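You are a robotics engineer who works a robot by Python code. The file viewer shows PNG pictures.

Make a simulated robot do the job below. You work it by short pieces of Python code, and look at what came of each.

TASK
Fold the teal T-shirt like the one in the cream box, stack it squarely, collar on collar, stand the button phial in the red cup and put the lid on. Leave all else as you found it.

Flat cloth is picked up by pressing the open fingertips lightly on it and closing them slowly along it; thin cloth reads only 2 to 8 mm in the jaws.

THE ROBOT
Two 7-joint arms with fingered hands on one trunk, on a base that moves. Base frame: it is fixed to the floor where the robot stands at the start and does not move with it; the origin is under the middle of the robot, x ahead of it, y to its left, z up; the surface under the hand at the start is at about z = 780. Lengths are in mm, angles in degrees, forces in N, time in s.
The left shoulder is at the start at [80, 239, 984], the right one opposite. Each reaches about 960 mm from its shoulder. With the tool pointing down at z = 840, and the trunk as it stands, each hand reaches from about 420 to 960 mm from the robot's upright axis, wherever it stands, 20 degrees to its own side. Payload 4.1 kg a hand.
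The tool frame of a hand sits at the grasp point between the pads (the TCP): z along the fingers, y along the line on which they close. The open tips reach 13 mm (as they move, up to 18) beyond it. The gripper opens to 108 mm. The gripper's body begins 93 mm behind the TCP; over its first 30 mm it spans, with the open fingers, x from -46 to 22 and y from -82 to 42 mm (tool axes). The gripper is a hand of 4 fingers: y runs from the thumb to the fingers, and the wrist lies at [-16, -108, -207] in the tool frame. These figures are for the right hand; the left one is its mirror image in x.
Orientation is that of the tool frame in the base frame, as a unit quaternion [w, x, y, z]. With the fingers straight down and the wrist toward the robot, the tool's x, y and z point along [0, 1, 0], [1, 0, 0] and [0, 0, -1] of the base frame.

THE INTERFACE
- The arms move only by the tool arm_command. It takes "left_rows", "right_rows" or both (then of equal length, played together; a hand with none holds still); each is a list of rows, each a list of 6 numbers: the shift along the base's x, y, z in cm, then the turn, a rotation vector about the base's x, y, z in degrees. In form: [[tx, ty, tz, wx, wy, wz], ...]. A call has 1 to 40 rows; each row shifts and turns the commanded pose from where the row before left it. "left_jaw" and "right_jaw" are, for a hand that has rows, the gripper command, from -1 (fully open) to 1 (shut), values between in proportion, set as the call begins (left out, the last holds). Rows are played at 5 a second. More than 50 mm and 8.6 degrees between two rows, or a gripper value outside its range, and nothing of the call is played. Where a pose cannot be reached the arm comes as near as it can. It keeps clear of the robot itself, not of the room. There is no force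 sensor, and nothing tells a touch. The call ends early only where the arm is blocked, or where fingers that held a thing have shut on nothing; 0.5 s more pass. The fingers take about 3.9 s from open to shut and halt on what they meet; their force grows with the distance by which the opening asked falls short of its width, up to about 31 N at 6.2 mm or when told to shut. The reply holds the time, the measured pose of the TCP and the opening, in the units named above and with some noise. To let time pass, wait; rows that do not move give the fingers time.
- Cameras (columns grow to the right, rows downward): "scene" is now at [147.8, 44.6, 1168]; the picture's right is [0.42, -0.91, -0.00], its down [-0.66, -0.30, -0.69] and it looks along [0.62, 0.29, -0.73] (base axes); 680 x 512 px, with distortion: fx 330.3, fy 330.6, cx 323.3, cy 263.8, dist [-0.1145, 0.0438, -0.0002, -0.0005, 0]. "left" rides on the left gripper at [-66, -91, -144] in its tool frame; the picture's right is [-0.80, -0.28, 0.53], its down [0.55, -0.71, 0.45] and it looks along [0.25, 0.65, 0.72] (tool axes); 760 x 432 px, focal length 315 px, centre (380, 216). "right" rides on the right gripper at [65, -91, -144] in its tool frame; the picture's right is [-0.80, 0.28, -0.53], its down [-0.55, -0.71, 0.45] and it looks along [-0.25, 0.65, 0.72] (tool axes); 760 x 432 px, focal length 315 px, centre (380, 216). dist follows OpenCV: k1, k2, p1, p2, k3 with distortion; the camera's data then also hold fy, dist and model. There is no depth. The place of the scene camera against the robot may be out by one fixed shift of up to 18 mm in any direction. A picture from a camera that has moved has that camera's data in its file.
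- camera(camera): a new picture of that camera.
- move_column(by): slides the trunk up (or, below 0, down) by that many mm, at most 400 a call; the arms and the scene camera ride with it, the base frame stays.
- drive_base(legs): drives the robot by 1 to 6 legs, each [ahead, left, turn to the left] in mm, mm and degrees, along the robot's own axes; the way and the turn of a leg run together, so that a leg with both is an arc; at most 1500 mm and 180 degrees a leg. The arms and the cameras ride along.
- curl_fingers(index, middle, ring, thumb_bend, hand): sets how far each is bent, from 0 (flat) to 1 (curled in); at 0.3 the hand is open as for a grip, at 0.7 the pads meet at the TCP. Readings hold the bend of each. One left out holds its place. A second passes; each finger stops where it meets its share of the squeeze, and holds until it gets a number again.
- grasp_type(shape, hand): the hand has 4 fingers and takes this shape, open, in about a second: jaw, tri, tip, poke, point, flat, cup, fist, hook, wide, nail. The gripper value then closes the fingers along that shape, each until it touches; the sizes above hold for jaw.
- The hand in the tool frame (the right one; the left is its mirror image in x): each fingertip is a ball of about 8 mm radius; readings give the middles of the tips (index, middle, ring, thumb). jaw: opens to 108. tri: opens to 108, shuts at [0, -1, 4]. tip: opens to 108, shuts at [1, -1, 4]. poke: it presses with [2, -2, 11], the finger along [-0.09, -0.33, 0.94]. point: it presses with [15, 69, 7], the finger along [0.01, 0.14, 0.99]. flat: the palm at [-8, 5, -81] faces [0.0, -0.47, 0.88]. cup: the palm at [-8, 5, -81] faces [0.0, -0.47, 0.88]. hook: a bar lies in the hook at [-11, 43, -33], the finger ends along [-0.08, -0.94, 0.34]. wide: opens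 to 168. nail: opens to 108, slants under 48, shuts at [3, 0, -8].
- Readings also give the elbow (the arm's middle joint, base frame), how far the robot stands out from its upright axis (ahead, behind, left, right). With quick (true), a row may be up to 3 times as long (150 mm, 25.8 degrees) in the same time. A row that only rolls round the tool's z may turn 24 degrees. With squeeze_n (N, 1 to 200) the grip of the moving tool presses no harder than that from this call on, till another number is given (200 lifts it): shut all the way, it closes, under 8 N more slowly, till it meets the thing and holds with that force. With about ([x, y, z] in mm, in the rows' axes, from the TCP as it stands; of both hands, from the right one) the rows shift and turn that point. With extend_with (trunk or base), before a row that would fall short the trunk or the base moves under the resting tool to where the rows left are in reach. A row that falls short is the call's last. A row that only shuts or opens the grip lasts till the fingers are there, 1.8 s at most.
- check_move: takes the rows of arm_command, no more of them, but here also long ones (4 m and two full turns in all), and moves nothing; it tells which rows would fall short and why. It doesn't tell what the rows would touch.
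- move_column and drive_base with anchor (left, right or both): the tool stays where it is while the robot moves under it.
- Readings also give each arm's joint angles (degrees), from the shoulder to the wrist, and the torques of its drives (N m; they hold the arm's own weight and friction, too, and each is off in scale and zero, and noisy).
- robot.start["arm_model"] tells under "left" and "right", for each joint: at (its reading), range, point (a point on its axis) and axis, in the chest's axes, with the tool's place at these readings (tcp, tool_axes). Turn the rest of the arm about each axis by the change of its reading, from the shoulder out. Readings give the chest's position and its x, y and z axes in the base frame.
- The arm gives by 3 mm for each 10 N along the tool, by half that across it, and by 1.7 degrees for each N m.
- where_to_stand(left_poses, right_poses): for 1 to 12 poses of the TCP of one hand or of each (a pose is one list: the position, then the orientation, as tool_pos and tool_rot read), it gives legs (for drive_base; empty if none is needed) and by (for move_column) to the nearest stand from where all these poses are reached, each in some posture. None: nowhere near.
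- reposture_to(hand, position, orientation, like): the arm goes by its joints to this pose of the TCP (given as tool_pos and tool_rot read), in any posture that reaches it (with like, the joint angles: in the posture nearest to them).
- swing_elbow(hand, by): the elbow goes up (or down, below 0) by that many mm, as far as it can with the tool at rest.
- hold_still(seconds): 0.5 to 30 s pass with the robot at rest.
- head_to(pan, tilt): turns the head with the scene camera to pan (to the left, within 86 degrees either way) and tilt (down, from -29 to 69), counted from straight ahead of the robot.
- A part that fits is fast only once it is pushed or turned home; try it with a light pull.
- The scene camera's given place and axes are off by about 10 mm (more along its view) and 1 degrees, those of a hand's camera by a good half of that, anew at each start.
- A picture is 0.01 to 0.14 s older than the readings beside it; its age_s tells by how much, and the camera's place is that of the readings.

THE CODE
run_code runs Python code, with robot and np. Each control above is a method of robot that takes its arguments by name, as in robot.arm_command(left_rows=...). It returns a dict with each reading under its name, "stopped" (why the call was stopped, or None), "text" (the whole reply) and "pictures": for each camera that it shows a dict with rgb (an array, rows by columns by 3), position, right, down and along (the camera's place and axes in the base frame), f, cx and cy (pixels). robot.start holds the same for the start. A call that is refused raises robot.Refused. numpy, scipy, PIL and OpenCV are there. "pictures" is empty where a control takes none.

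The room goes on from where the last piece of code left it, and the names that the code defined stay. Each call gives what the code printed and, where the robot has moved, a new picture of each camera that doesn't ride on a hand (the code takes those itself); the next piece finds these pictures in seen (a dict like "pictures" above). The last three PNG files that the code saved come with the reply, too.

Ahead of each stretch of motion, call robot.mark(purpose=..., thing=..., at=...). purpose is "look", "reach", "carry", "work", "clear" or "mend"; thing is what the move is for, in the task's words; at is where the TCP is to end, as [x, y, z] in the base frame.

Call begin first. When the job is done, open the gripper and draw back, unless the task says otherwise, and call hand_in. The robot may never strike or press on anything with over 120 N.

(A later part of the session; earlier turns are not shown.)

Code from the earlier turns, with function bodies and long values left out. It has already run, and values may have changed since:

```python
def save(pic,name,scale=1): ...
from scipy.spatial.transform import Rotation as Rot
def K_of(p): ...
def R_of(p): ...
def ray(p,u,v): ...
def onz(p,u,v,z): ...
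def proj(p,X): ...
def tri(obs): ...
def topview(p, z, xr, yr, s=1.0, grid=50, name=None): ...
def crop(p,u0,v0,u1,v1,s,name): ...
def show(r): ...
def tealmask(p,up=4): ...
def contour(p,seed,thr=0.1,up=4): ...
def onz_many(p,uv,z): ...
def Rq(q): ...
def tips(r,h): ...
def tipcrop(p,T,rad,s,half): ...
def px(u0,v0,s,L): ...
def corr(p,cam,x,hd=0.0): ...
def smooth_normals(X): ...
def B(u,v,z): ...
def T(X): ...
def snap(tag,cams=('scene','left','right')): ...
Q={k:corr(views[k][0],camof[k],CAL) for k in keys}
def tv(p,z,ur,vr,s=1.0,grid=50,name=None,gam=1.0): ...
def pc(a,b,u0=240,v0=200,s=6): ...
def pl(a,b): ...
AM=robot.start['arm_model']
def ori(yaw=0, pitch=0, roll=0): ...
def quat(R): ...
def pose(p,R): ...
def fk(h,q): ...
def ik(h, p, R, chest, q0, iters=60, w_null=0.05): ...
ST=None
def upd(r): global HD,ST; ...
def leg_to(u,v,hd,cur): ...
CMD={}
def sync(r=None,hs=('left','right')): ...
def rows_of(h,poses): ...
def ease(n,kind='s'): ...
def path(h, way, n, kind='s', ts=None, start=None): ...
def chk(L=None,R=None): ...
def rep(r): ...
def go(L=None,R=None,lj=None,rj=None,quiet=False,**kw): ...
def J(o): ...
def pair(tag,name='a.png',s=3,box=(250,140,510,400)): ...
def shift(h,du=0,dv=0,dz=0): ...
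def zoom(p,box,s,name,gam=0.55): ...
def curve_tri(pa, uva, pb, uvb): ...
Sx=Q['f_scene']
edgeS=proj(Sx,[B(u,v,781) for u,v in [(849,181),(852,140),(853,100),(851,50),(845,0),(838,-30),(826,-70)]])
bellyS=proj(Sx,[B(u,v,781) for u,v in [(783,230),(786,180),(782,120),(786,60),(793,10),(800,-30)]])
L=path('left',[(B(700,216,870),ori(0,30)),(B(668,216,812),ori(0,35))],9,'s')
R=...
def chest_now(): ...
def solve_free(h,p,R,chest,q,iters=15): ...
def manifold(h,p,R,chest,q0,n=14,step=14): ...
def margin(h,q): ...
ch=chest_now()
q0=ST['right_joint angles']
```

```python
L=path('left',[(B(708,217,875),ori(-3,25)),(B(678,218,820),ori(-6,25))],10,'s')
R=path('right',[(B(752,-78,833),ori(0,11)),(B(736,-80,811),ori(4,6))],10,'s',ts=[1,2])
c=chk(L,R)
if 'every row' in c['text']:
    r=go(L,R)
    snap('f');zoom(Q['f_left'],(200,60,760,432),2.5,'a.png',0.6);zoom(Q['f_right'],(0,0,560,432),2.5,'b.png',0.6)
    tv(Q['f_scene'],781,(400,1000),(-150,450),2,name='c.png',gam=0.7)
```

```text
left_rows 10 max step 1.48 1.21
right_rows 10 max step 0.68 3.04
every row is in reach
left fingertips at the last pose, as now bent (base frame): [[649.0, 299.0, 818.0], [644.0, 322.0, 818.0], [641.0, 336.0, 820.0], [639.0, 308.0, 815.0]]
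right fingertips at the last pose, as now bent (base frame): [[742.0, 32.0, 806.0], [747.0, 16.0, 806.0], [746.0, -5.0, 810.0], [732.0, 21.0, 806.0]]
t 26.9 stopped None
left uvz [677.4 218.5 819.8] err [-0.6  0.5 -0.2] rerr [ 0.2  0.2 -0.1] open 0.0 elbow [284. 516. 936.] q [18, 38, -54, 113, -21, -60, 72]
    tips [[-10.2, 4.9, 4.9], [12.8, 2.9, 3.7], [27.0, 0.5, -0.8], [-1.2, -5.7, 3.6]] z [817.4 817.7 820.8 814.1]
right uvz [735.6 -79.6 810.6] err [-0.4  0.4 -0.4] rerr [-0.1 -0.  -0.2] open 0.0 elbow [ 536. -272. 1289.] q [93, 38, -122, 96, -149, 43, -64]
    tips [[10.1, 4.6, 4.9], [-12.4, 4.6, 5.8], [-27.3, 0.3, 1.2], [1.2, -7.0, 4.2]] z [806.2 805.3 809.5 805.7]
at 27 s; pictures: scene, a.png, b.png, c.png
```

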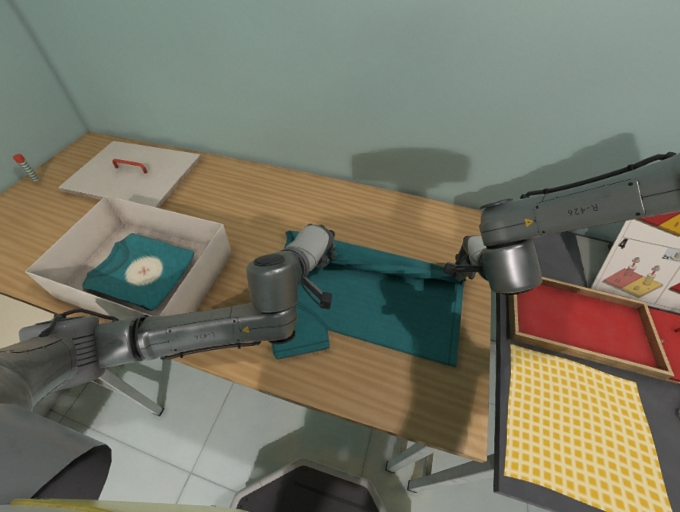

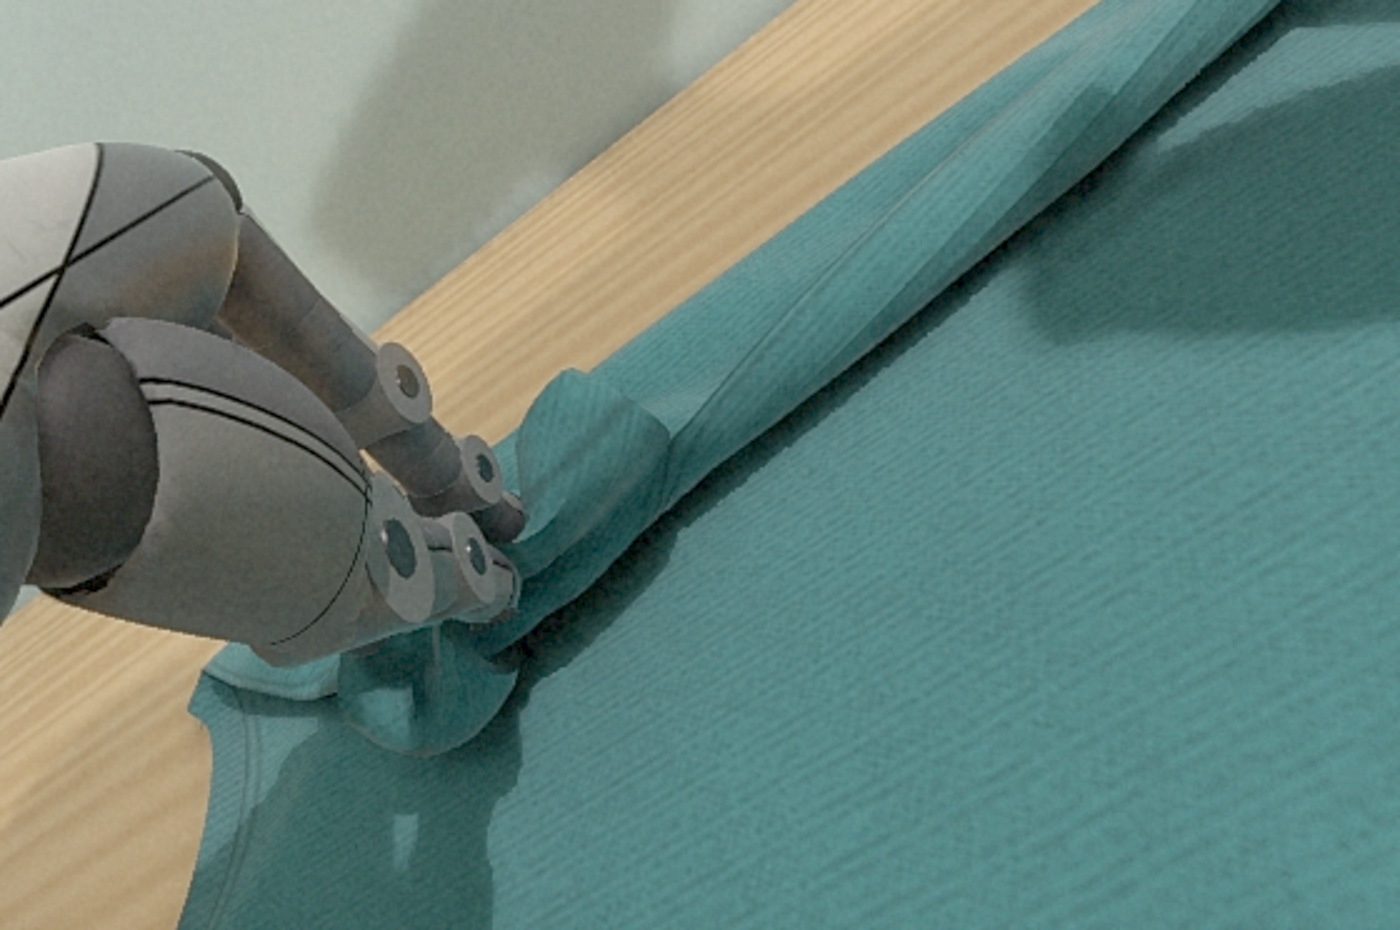

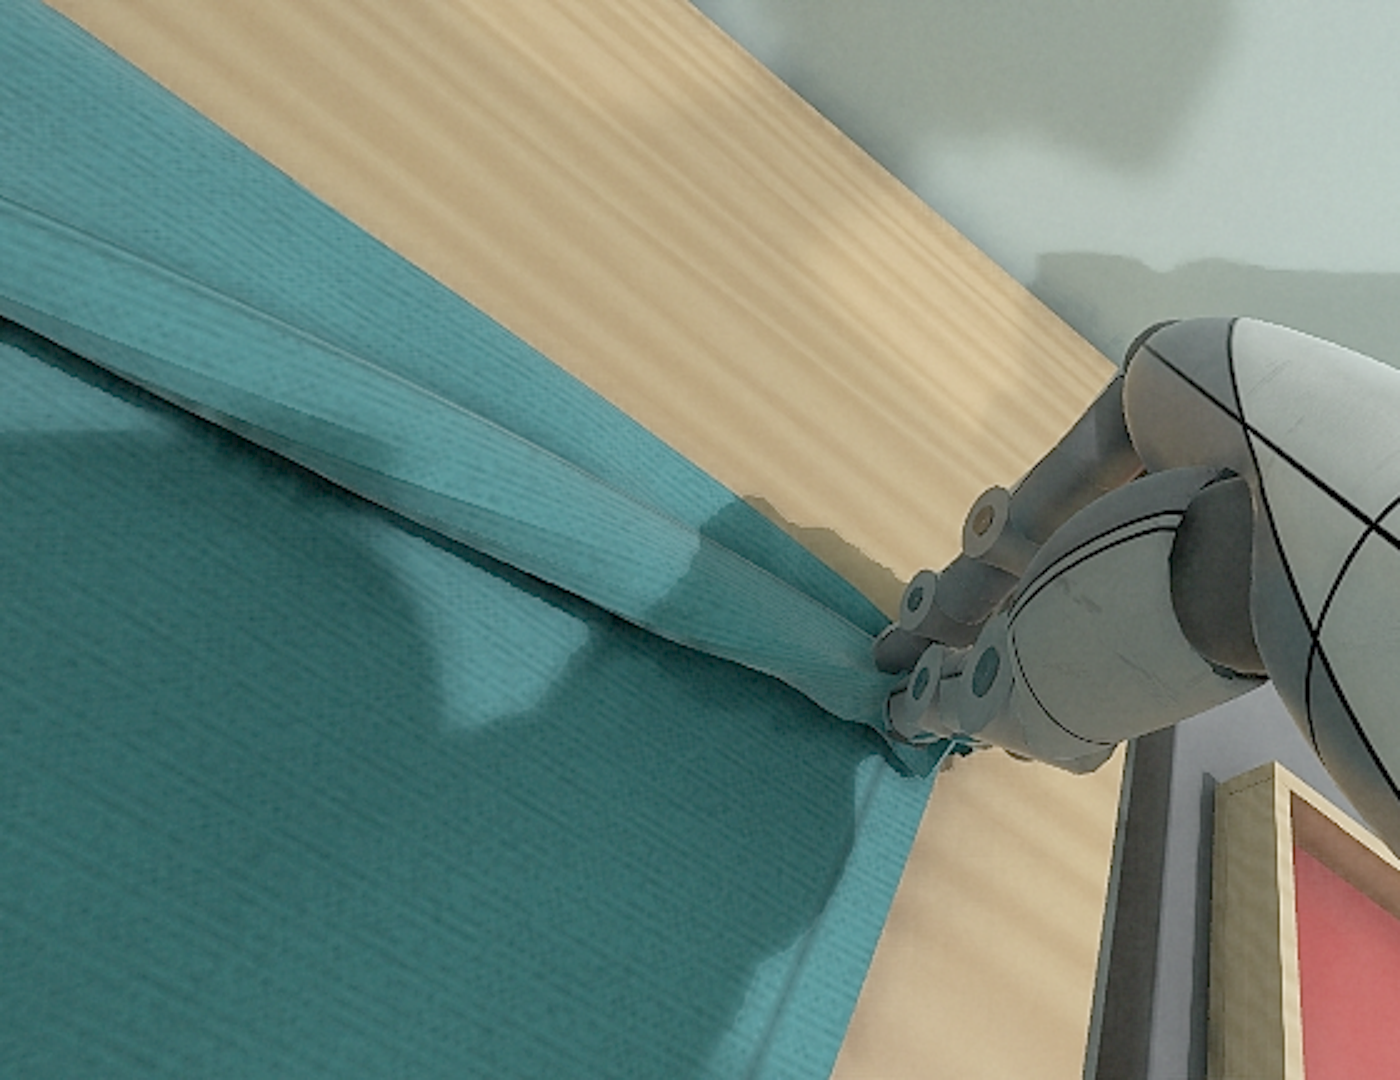

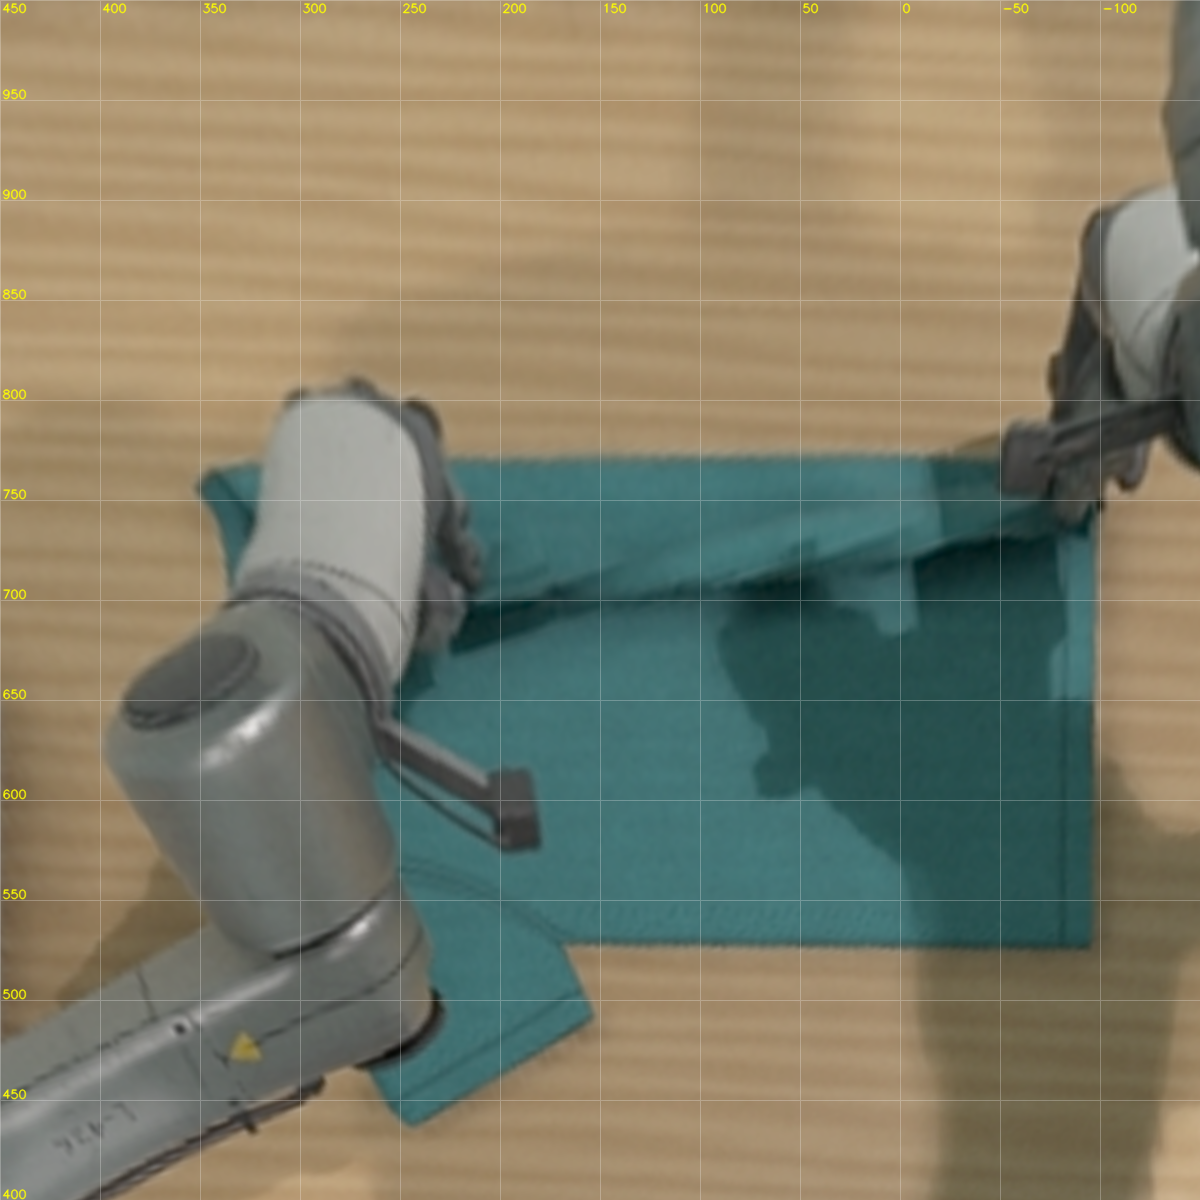

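```python
robot.mark(purpose="mend",thing="teal T-shirt: move the far fold line 14 mm out",at=B(706,217,815).tolist())
L=path('left',[(B(712,217,862),ori(-4,25)),(B(742,216,872),ori(-3,25)),(B(728,217,852),ori(-4,28)),(B(708,218,816),ori(-6,32))],14,'s',ts=[1,2,3,4])
R=path('right',[(B(756,-79,822),ori(4,6)),(B(776,-78,822),ori(4,8)),(B(770,-79,815),ori(4,10)),(B(762,-80,806),ori(4,10))],14,'s',ts=[1,2,3,4])
c=chk(L,R)
def look(tag,lb=(200,60,760,432),rb=(0,0,560,432),ur=(400,1000),vr=(-150,450),z=781):
    snap(tag);zoom(Q[tag+'_left'],lb,2.3,'a.png',0.6);zoom(Q[tag+'_right'],rb,2.3,'b.png',0.6)
    tv(Q[tag+'_scene'],z,ur,vr,min(1300/(vr[1]-vr[0]),1100/(ur[1]-ur[0])),name='c.png',gam=0.7)
if 'every row' in c['text']:
    r=go(L,R); look('g')
```

```text
left_rows 14 max step 1.53 1.37
right_rows 14 max step 0.98 0.79
every row is in reach
left fingertips at the last pose, as now bent (base frame): [[679.0, 303.0, 815.0], [674.0, 326.0, 815.0], [671.0, 340.0, 816.0], [669.0, 312.0, 810.0]]
right fingertips at the last pose, as now bent (base frame): [[768.0, 35.0, 801.0], [774.0, 14.0, 802.0], [772.0, -2.0, 805.0], [759.0, 24.0, 800.0]]
t 30.2 stopped None
left uvz [707.3 218.7 816. ] err [-0.7  0.7  0. ] rerr [-0.2  0.2  0.1] open 0.0 elbow [279. 503. 926.] q [17, 35, -52, 105, -31, -51, 77]
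    tips [[-10.2, 4.9, 4.9], [12.8, 2.9, 3.7], [27.0, 0.5, -0.8], [-1.2, -5.7, 3.6]] z [814.5 814.3 816.8 809.9]
right uvz [761.8 -79.5 806.4] err [-0.2  0.5  0.4] rerr [ 0. -0. -0.] open 0.0 elbow [ 537. -274. 1273.] q [90, 38, -120, 93, -154, 44, -62]
    tips [[10.1, 4.6, 4.9], [-12.4, 4.6, 5.8], [-27.3, 0.3, 1.2], [1.2, -7.0, 4.2]] z [802.4 801.5 805.3 801. ]
at 30 s; pictures: scene, a.png, b.png, c.png
```

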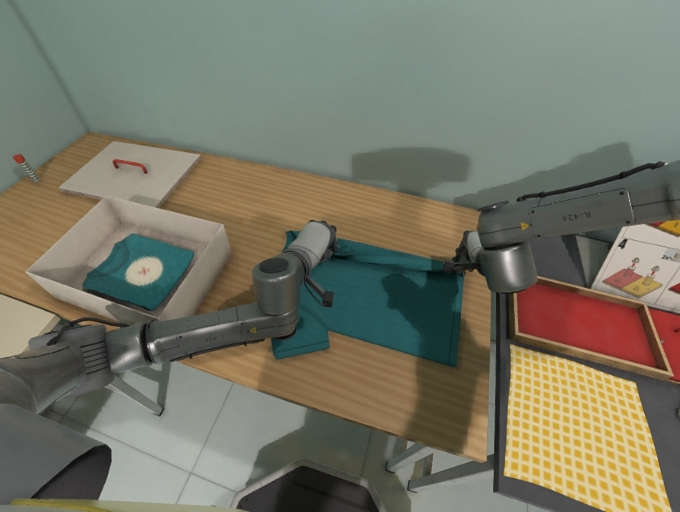

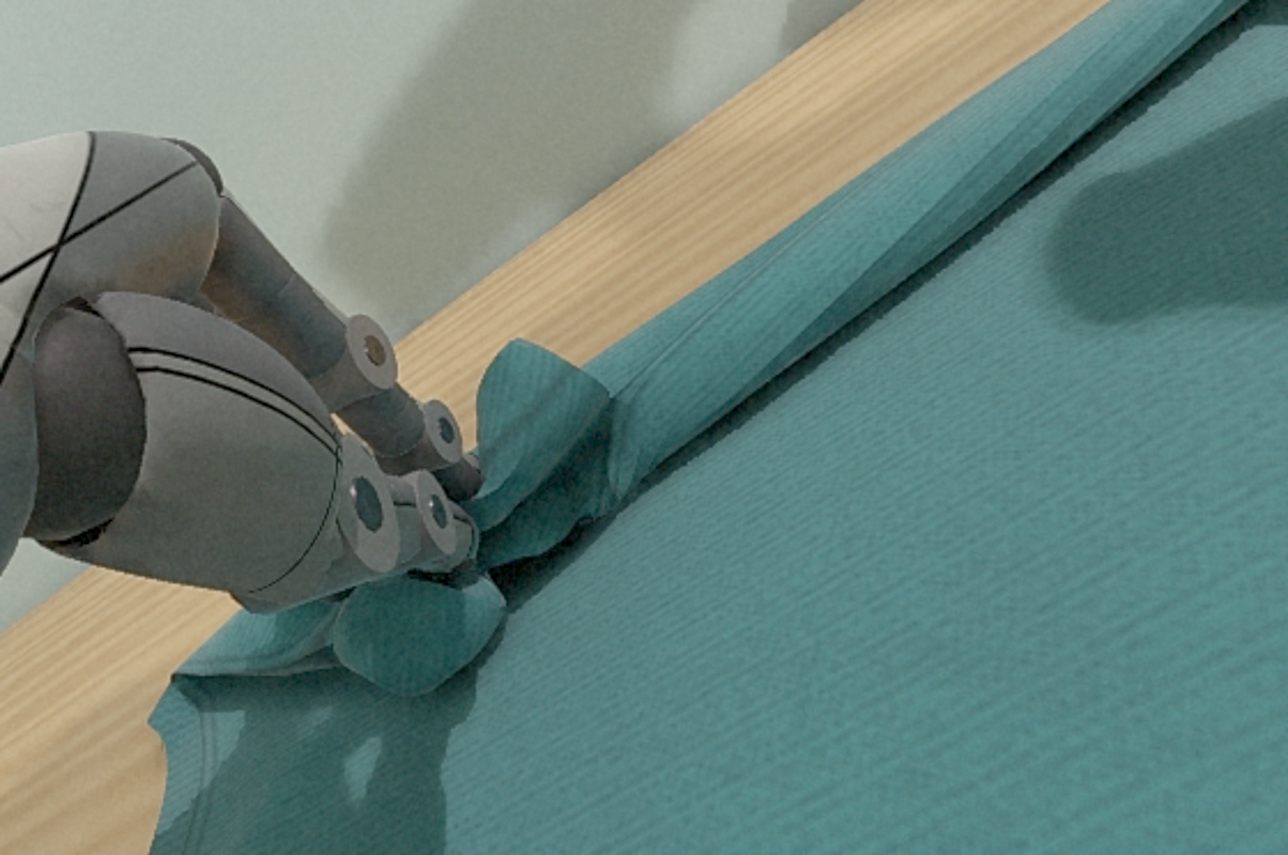

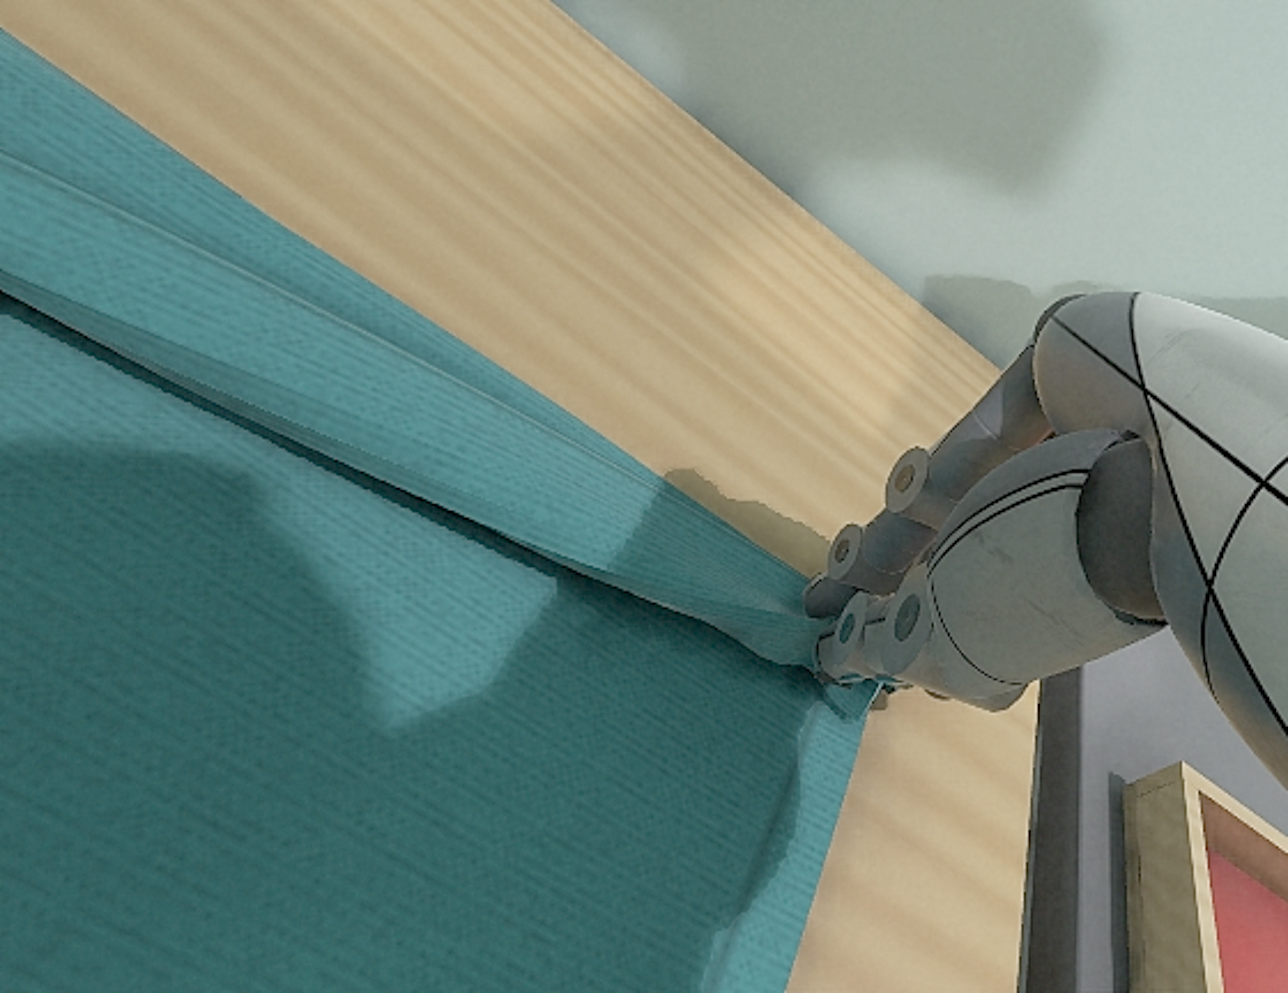

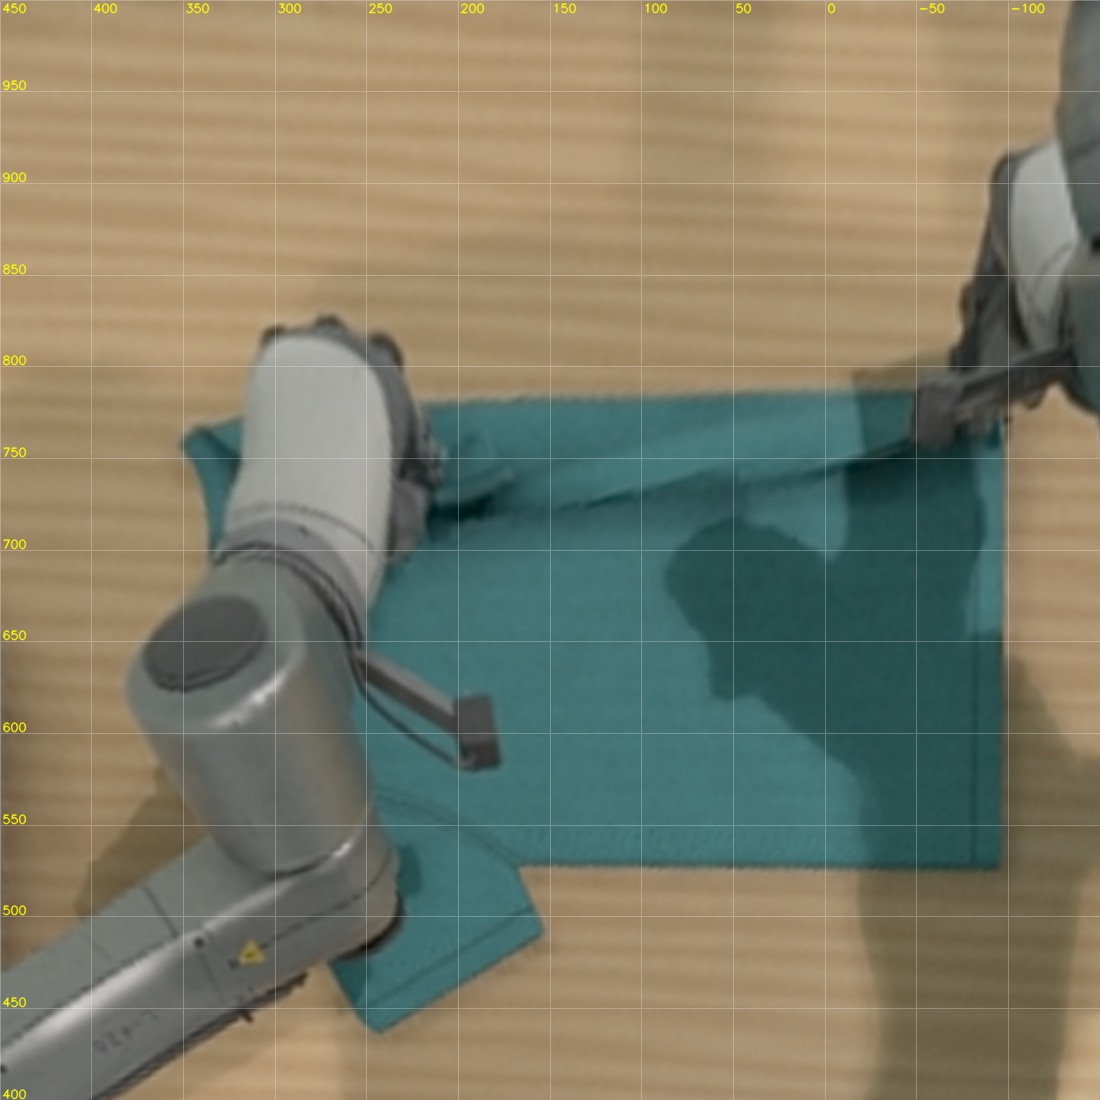

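```python
robot.mark(purpose="work",thing="teal T-shirt: let the hem corner down flat",at=B(740,-76,802).tolist())
R=path('right',[(B(742,-77,802),ori(0,-2))],6,'lin')
r=go(None,R,None,J(32)); look('g')
```

```text
t 32.1 stopped None
left uvz [707.3 218.7 816.5] err [-0.7  0.7  0.5] rerr [-0.2  0.4  0. ] open 0.0 elbow [279. 503. 927.] q [17, 35, -52, 105, -31, -51, 77]
    tips [[-10.2, 4.9, 4.9], [12.8, 2.9, 3.7], [27.0, 0.5, -0.8], [-1.2, -5.7, 3.6]] z [814.9 814.8 817.4 810.4]
right uvz [741.9 -77.3 802.1] err [-0.1 -0.3  0.1] rerr [-0.1 -0.1  0. ] open 31.2 elbow [ 541. -247. 1295.] q [95, 35, -126, 86, -129, 35, -75]
    tips [[10.3, 24.5, 3.5], [-8.6, 24.5, 4.3], [-27.5, 23.8, 0.0], [-2.1, -23.8, 3.0]] z [797.8 797.  801.4 799.9]
at 32 s; pictures: scene, a.png, b.png, c.png
```

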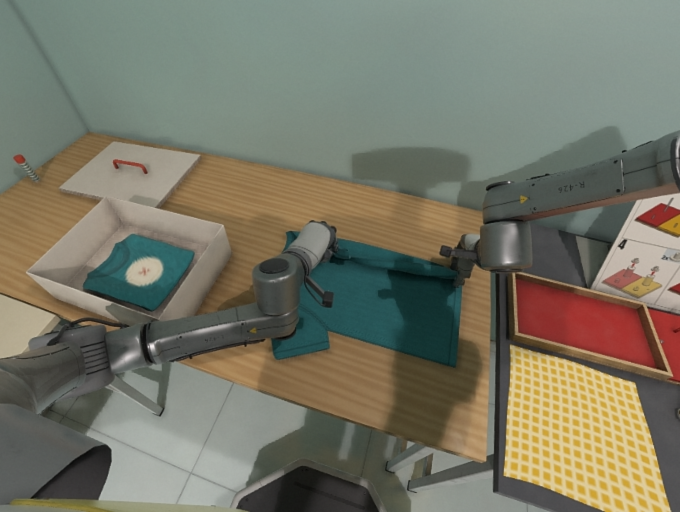

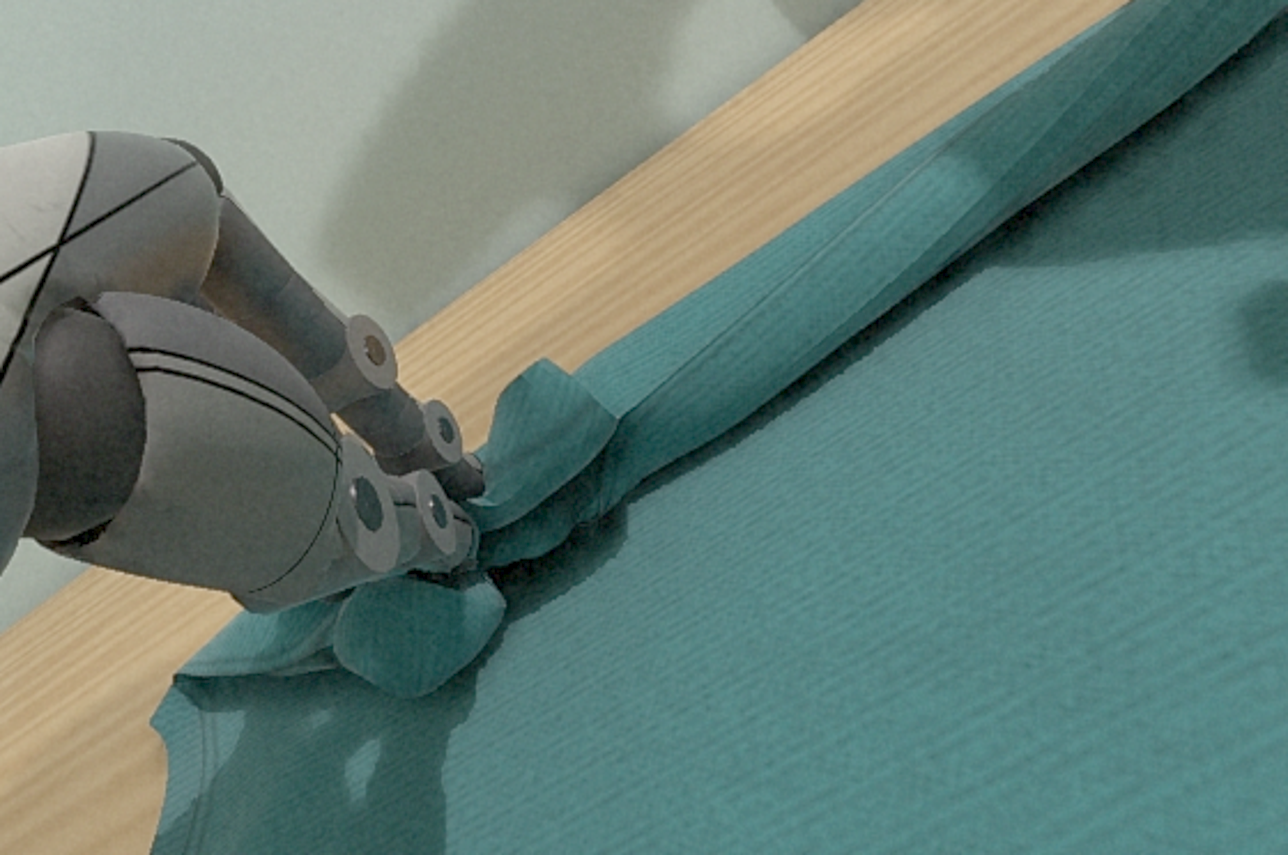

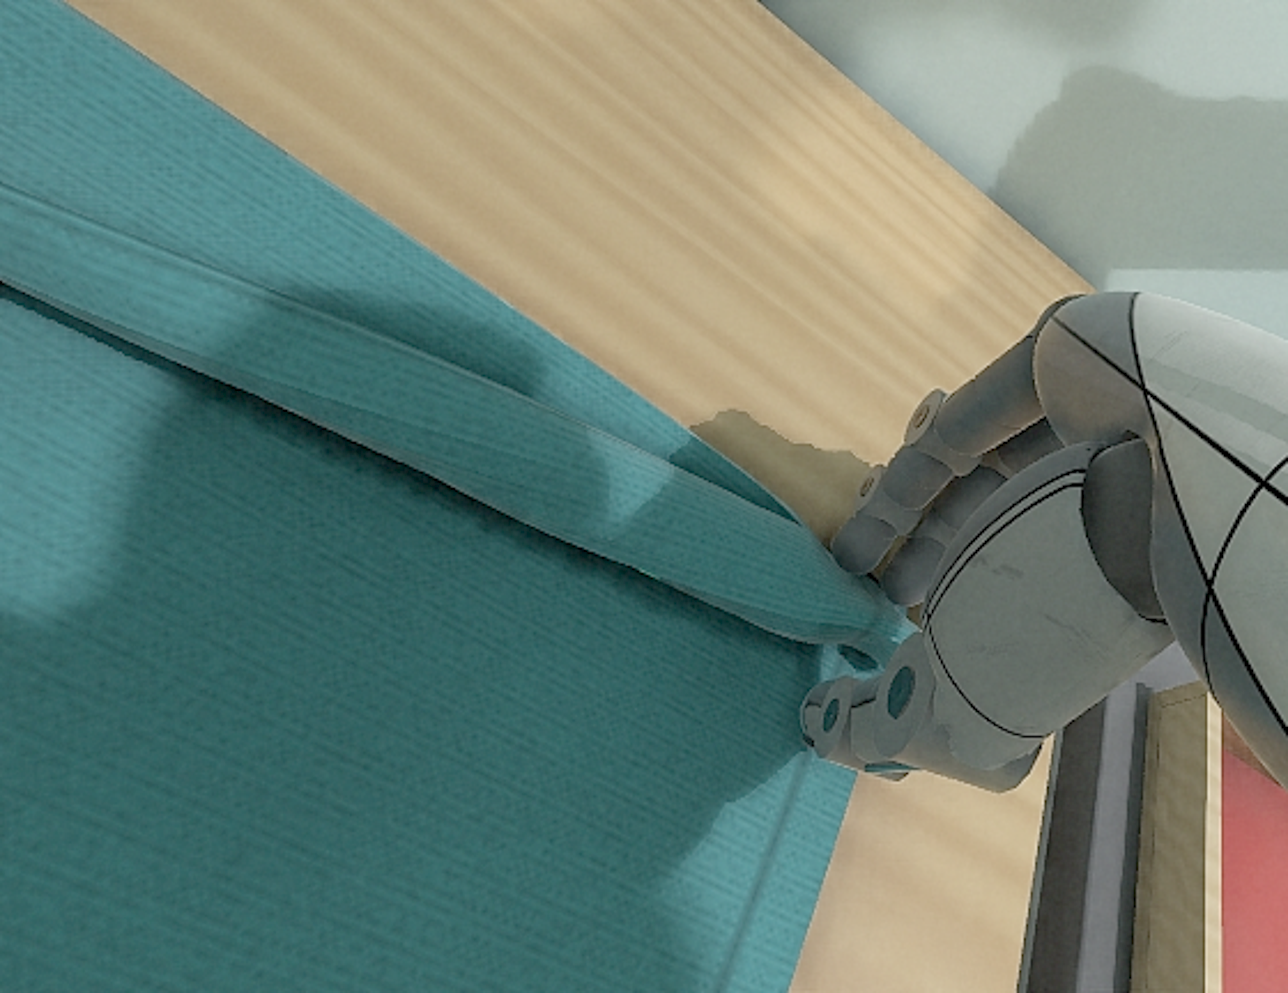

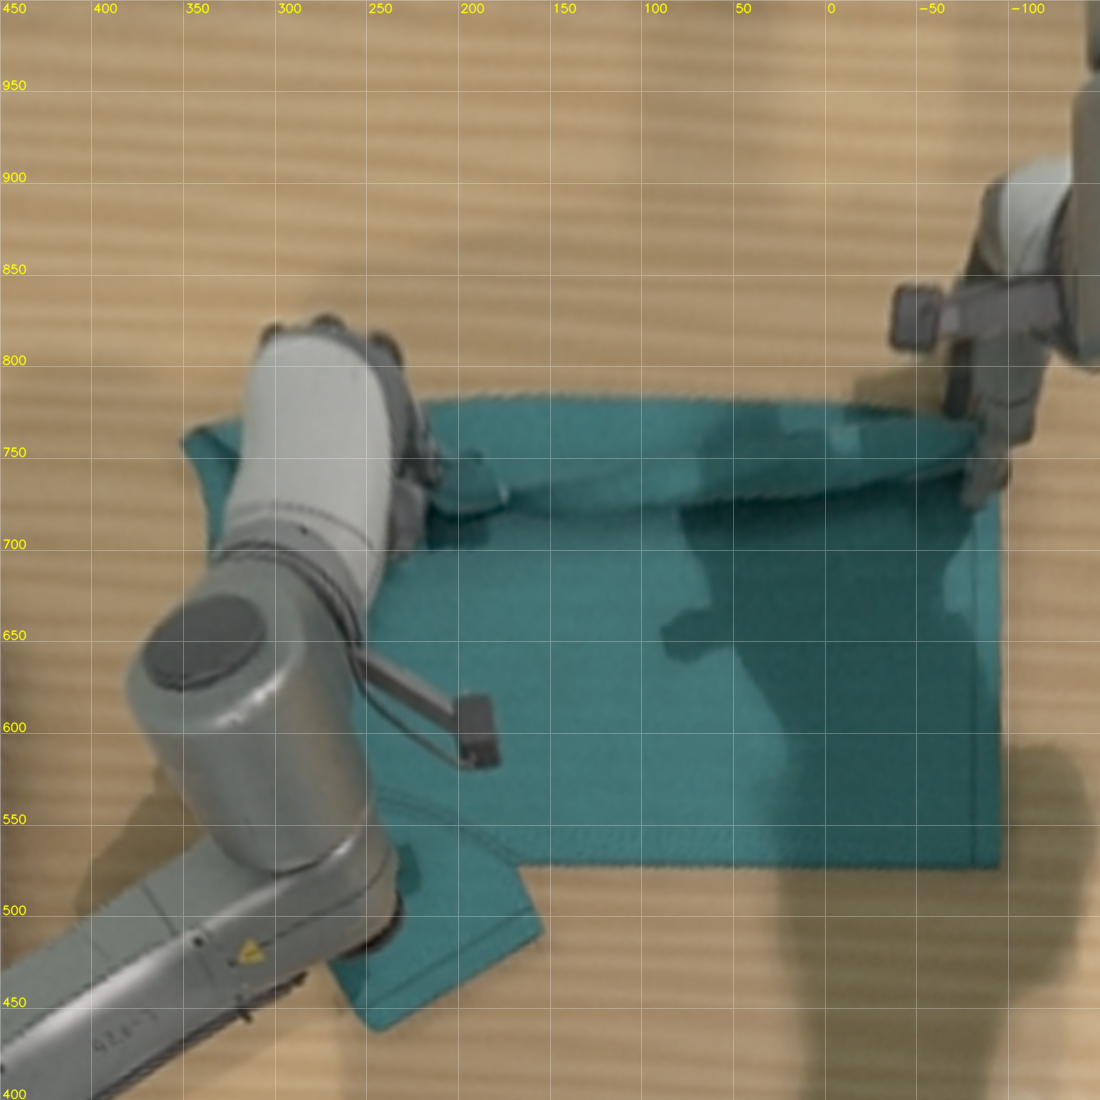

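```python
robot.mark(purpose="mend",thing="teal T-shirt: open the far flap out again",at=B(887,212,793).tolist())
L=path('left',[(B(722,217,845),ori(-5,28))],3,'in')
R=path('right',[(B(741,-76,792.8),ori(0,0))],3,'out')
r=go(L,R,quiet=True)
L=path('left',[(B(755,215,876),ori(-3,18)),(B(810,213,882),ori(0,8)),(B(862,212,850),ori(0,2)),(B(887,212,800),ori(0,-1))],14,'out',ts=[1,2,3,4])
R=path('right',[(B(779,-76,792.3),ori(0,-0.5))],14,'lin')
c=chk(L,R)
r=go(L,R,None,-1); look('h')
```

```text
left_rows 14 max step 2.44 4.57
right_rows 14 max step 0.27 0.04
every row is in reach
left fingertips at the last pose, as now bent (base frame): [[856.0, 322.0, 795.0], [850.0, 345.0, 797.0], [846.0, 358.0, 800.0], [845.0, 330.0, 796.0]]
right fingertips at the last pose, as now bent (base frame): [[804.0, 43.0, 787.0], [806.0, 24.0, 788.0], [809.0, 7.0, 792.0], [757.0, 25.0, 789.0]]
t 38.4 stopped None
left uvz [886.8 212.3 800.4] err [-0.2  0.3  0.4] rerr [ 0.1 -0.1 -0.3] open 0.0 elbow [ 475.  387. 1031.] q [51, 23, -52, 64, 27, -59, 50]
    tips [[-10.2, 4.9, 4.9], [12.8, 2.9, 3.7], [27.0, 0.5, -0.8], [-2.1, -3.2, 4.5]] z [795.4 796.7 801.3 795.9]
right uvz [779.  -76.3 792.8] err [-0.  -0.3  0.5] rerr [ 0.  -0.2  0. ] open 103.0 elbow [ 543. -249. 1271.] q [91, 34, -123, 78, -127, 33, -82]
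    tips [[8.7, 62.0, 3.1], [-9.3, 61.6, 3.9], [-27.8, 62.6, -0.5], [-8.2, -62.3, 1.9]] z [789.4 788.5 792.9 791.2]
at 38 s; pictures: scene, a.png, b.png, c.png
```

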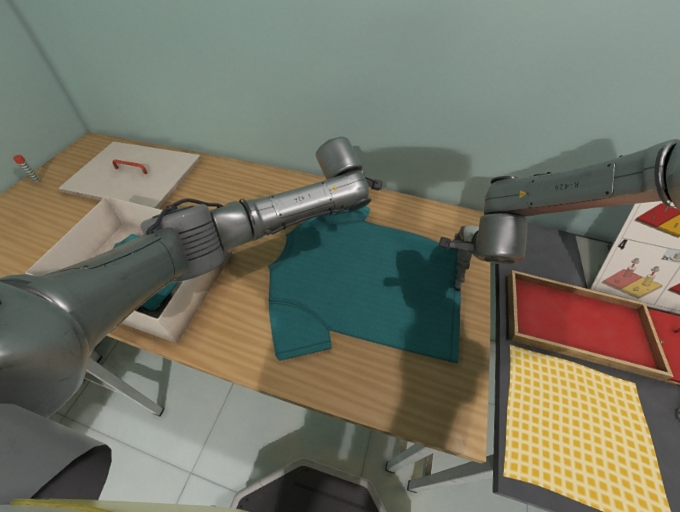

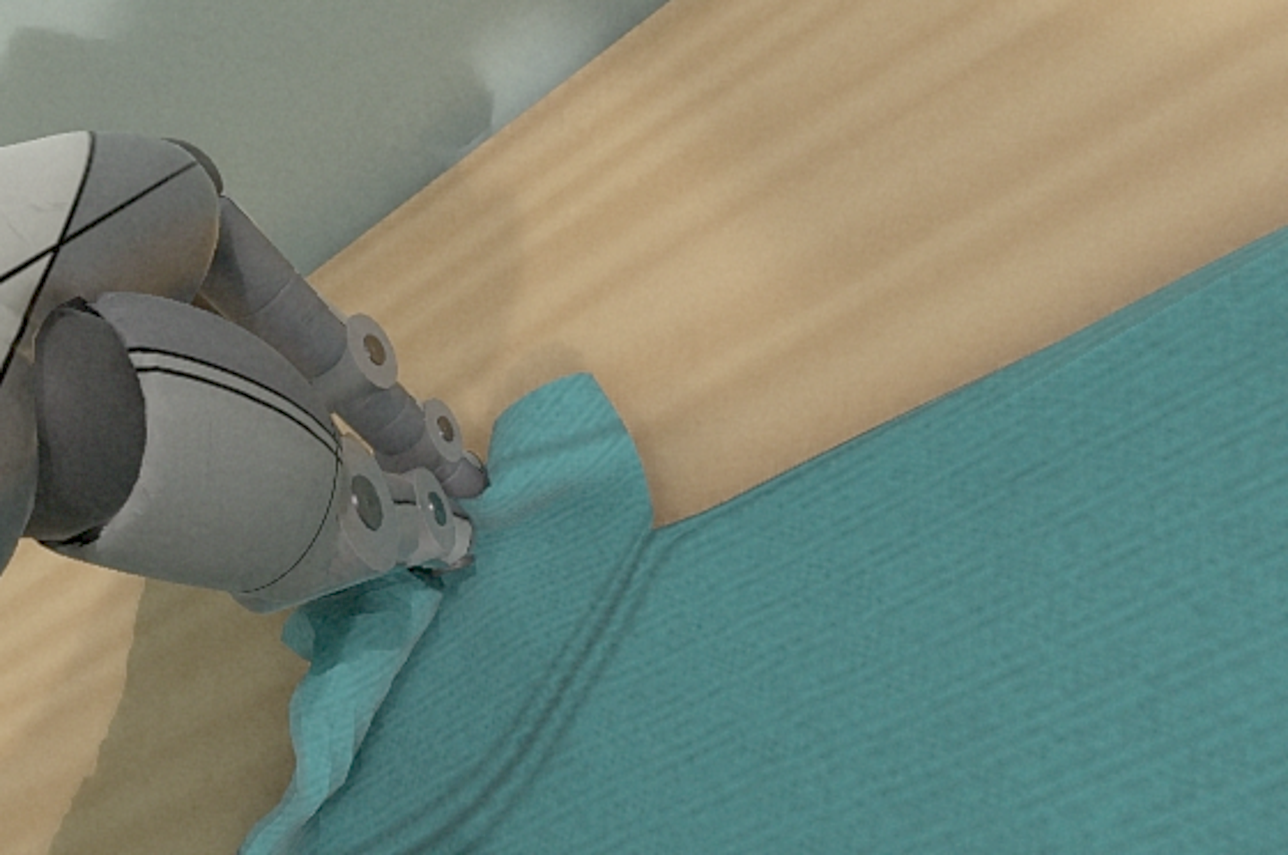

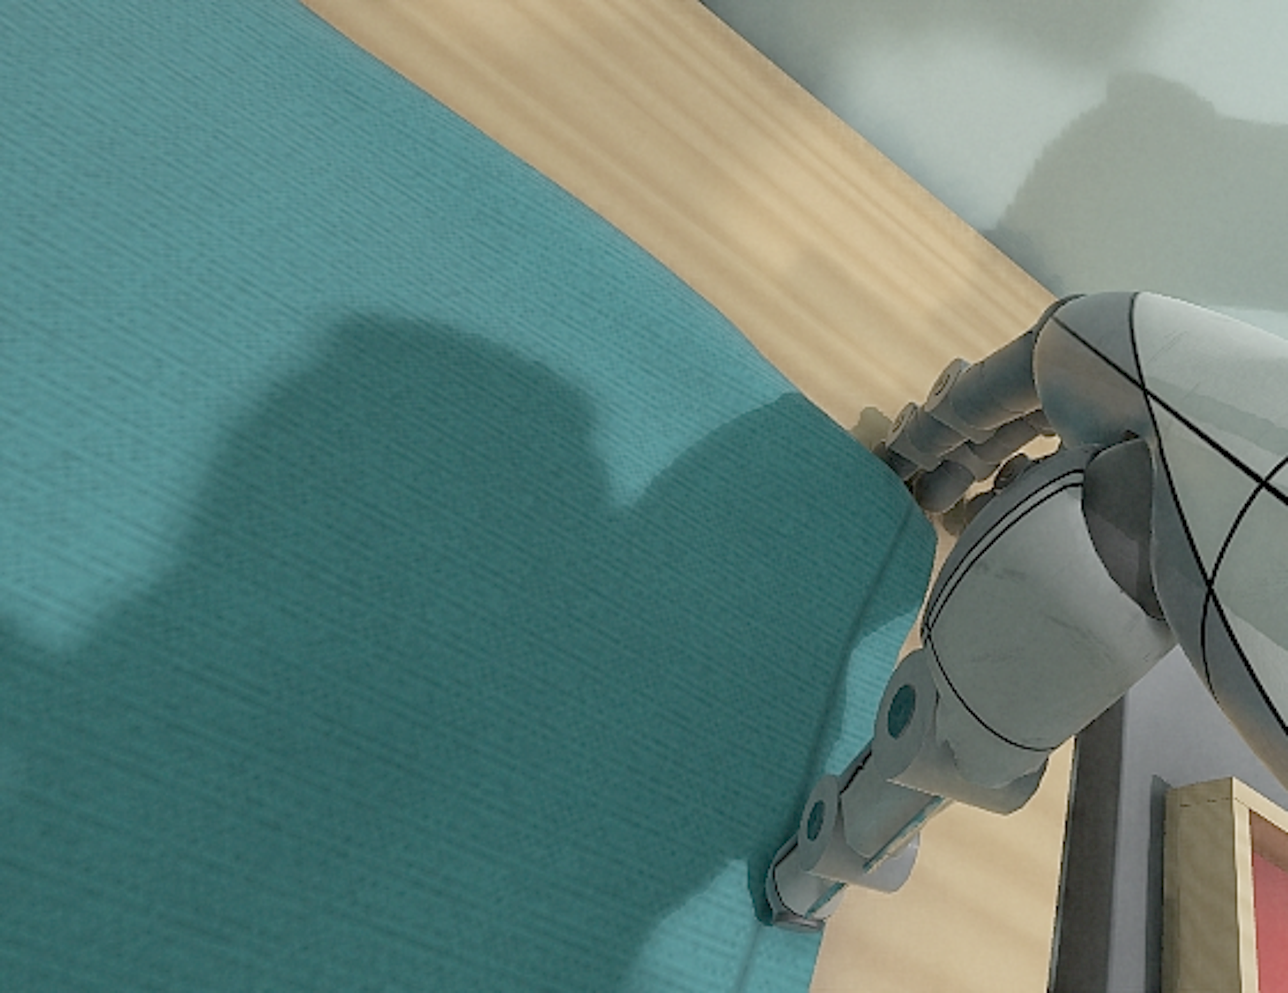

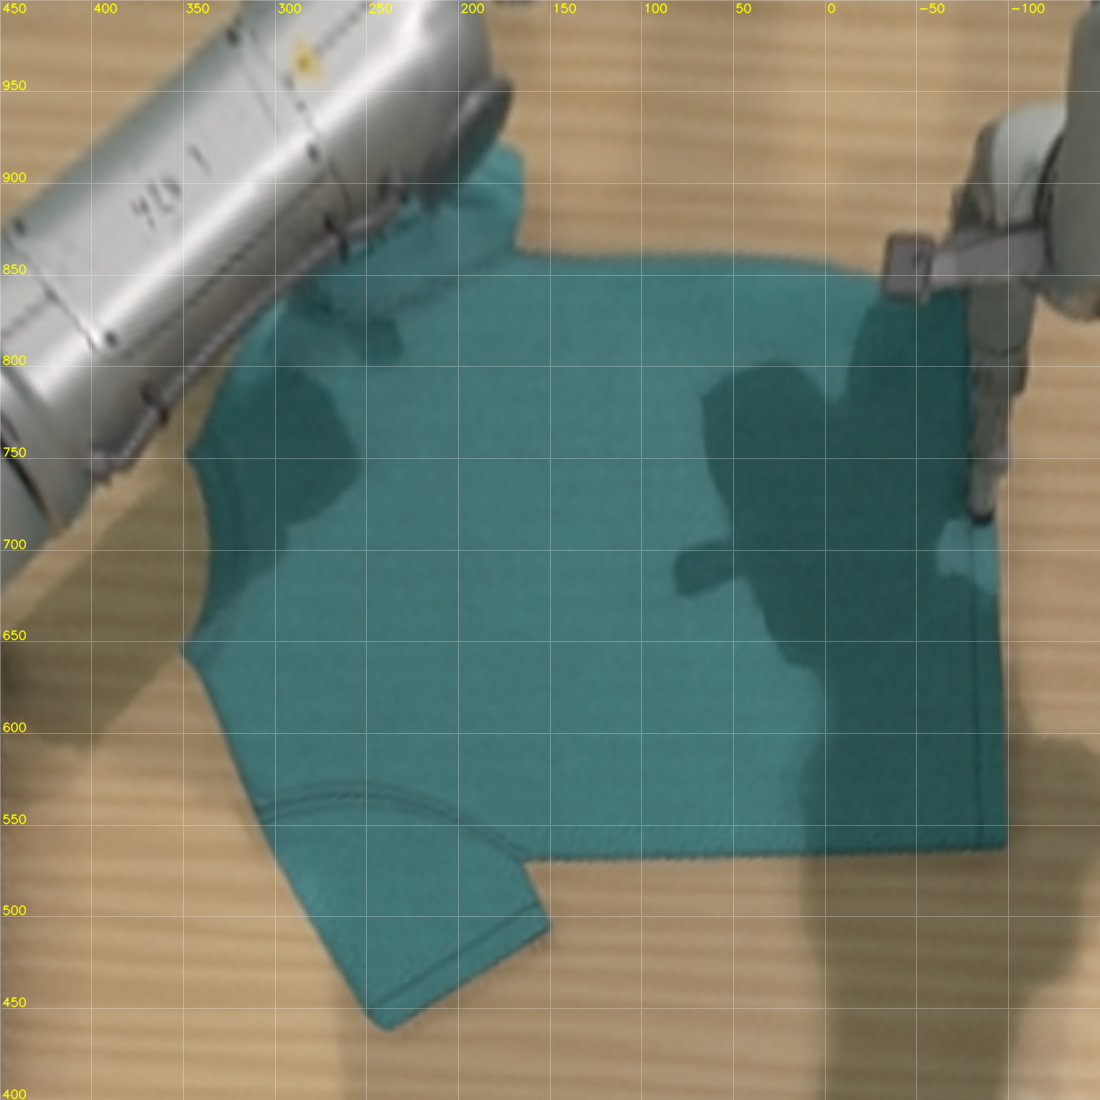

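```python
zoom(Q['h_right'],(270,130,470,330),6,'d.png',0.5)
L=path('left',[(B(887,212,793),ori(0,-1))],2,'out')
r=go(L,None,quiet=True)
L=path('left',[(B(912,212,793),ori(0,-1))],9,'lin')
L+=path('left',[(B(918,222,835),ori(0,-1))],4,'s',start=L[-1])
R=path('right',[(B(783,-76,815),ori(0,0)),(B(815,-76,850),ori(40,0))],13,'s',ts=[1,3])
c=chk(L,R)
r=go(L,R,J(50),None); look('h')
```

```text
left_rows 13 max step 1.41 0.0
right_rows 13 max step 0.74 6.45
every row is in reach
left fingertips at the last pose, as now bent (base frame): [[885.0, 337.0, 830.0], [879.0, 359.0, 832.0], [876.0, 373.0, 835.0], [875.0, 343.0, 831.0]]
right fingertips at the last pose, as now bent (base frame): [[852.0, 87.0, 847.0], [865.0, 75.0, 846.0], [880.0, 63.0, 850.0], [782.0, -16.0, 848.0]]
t 42.8 stopped None
left uvz [918.2 222.5 835.7] err [0.2 0.5 0.7] rerr [ 0.1 -0.1 -0.3] open 48.4 elbow [ 496.  379. 1060.] q [57, 24, -52, 59, 32, -59, 47]
    tips [[-9.5, 33.7, 4.2], [9.7, 32.0, 3.8], [28.2, 33.0, -0.7], [3.0, -33.4, 2.8]] z [831.  831.4 836.  833.4]
right uvz [814.7 -76.9 850. ] err [-0.3 -0.9  0. ] rerr [0.2 0.  0.2] open 103.0 elbow [ 544. -190. 1332.] q [104, 27, -147, 69, -140, -13, -82]
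    tips [[8.7, 62.0, 3.1], [-9.3, 61.6, 3.9], [-27.8, 62.6, -0.5], [-7.4, -60.9, 2.1]] z [847.  846.1 850.5 847.8]
at 43 s; pictures: scene, a.png, b.png, c.png
```

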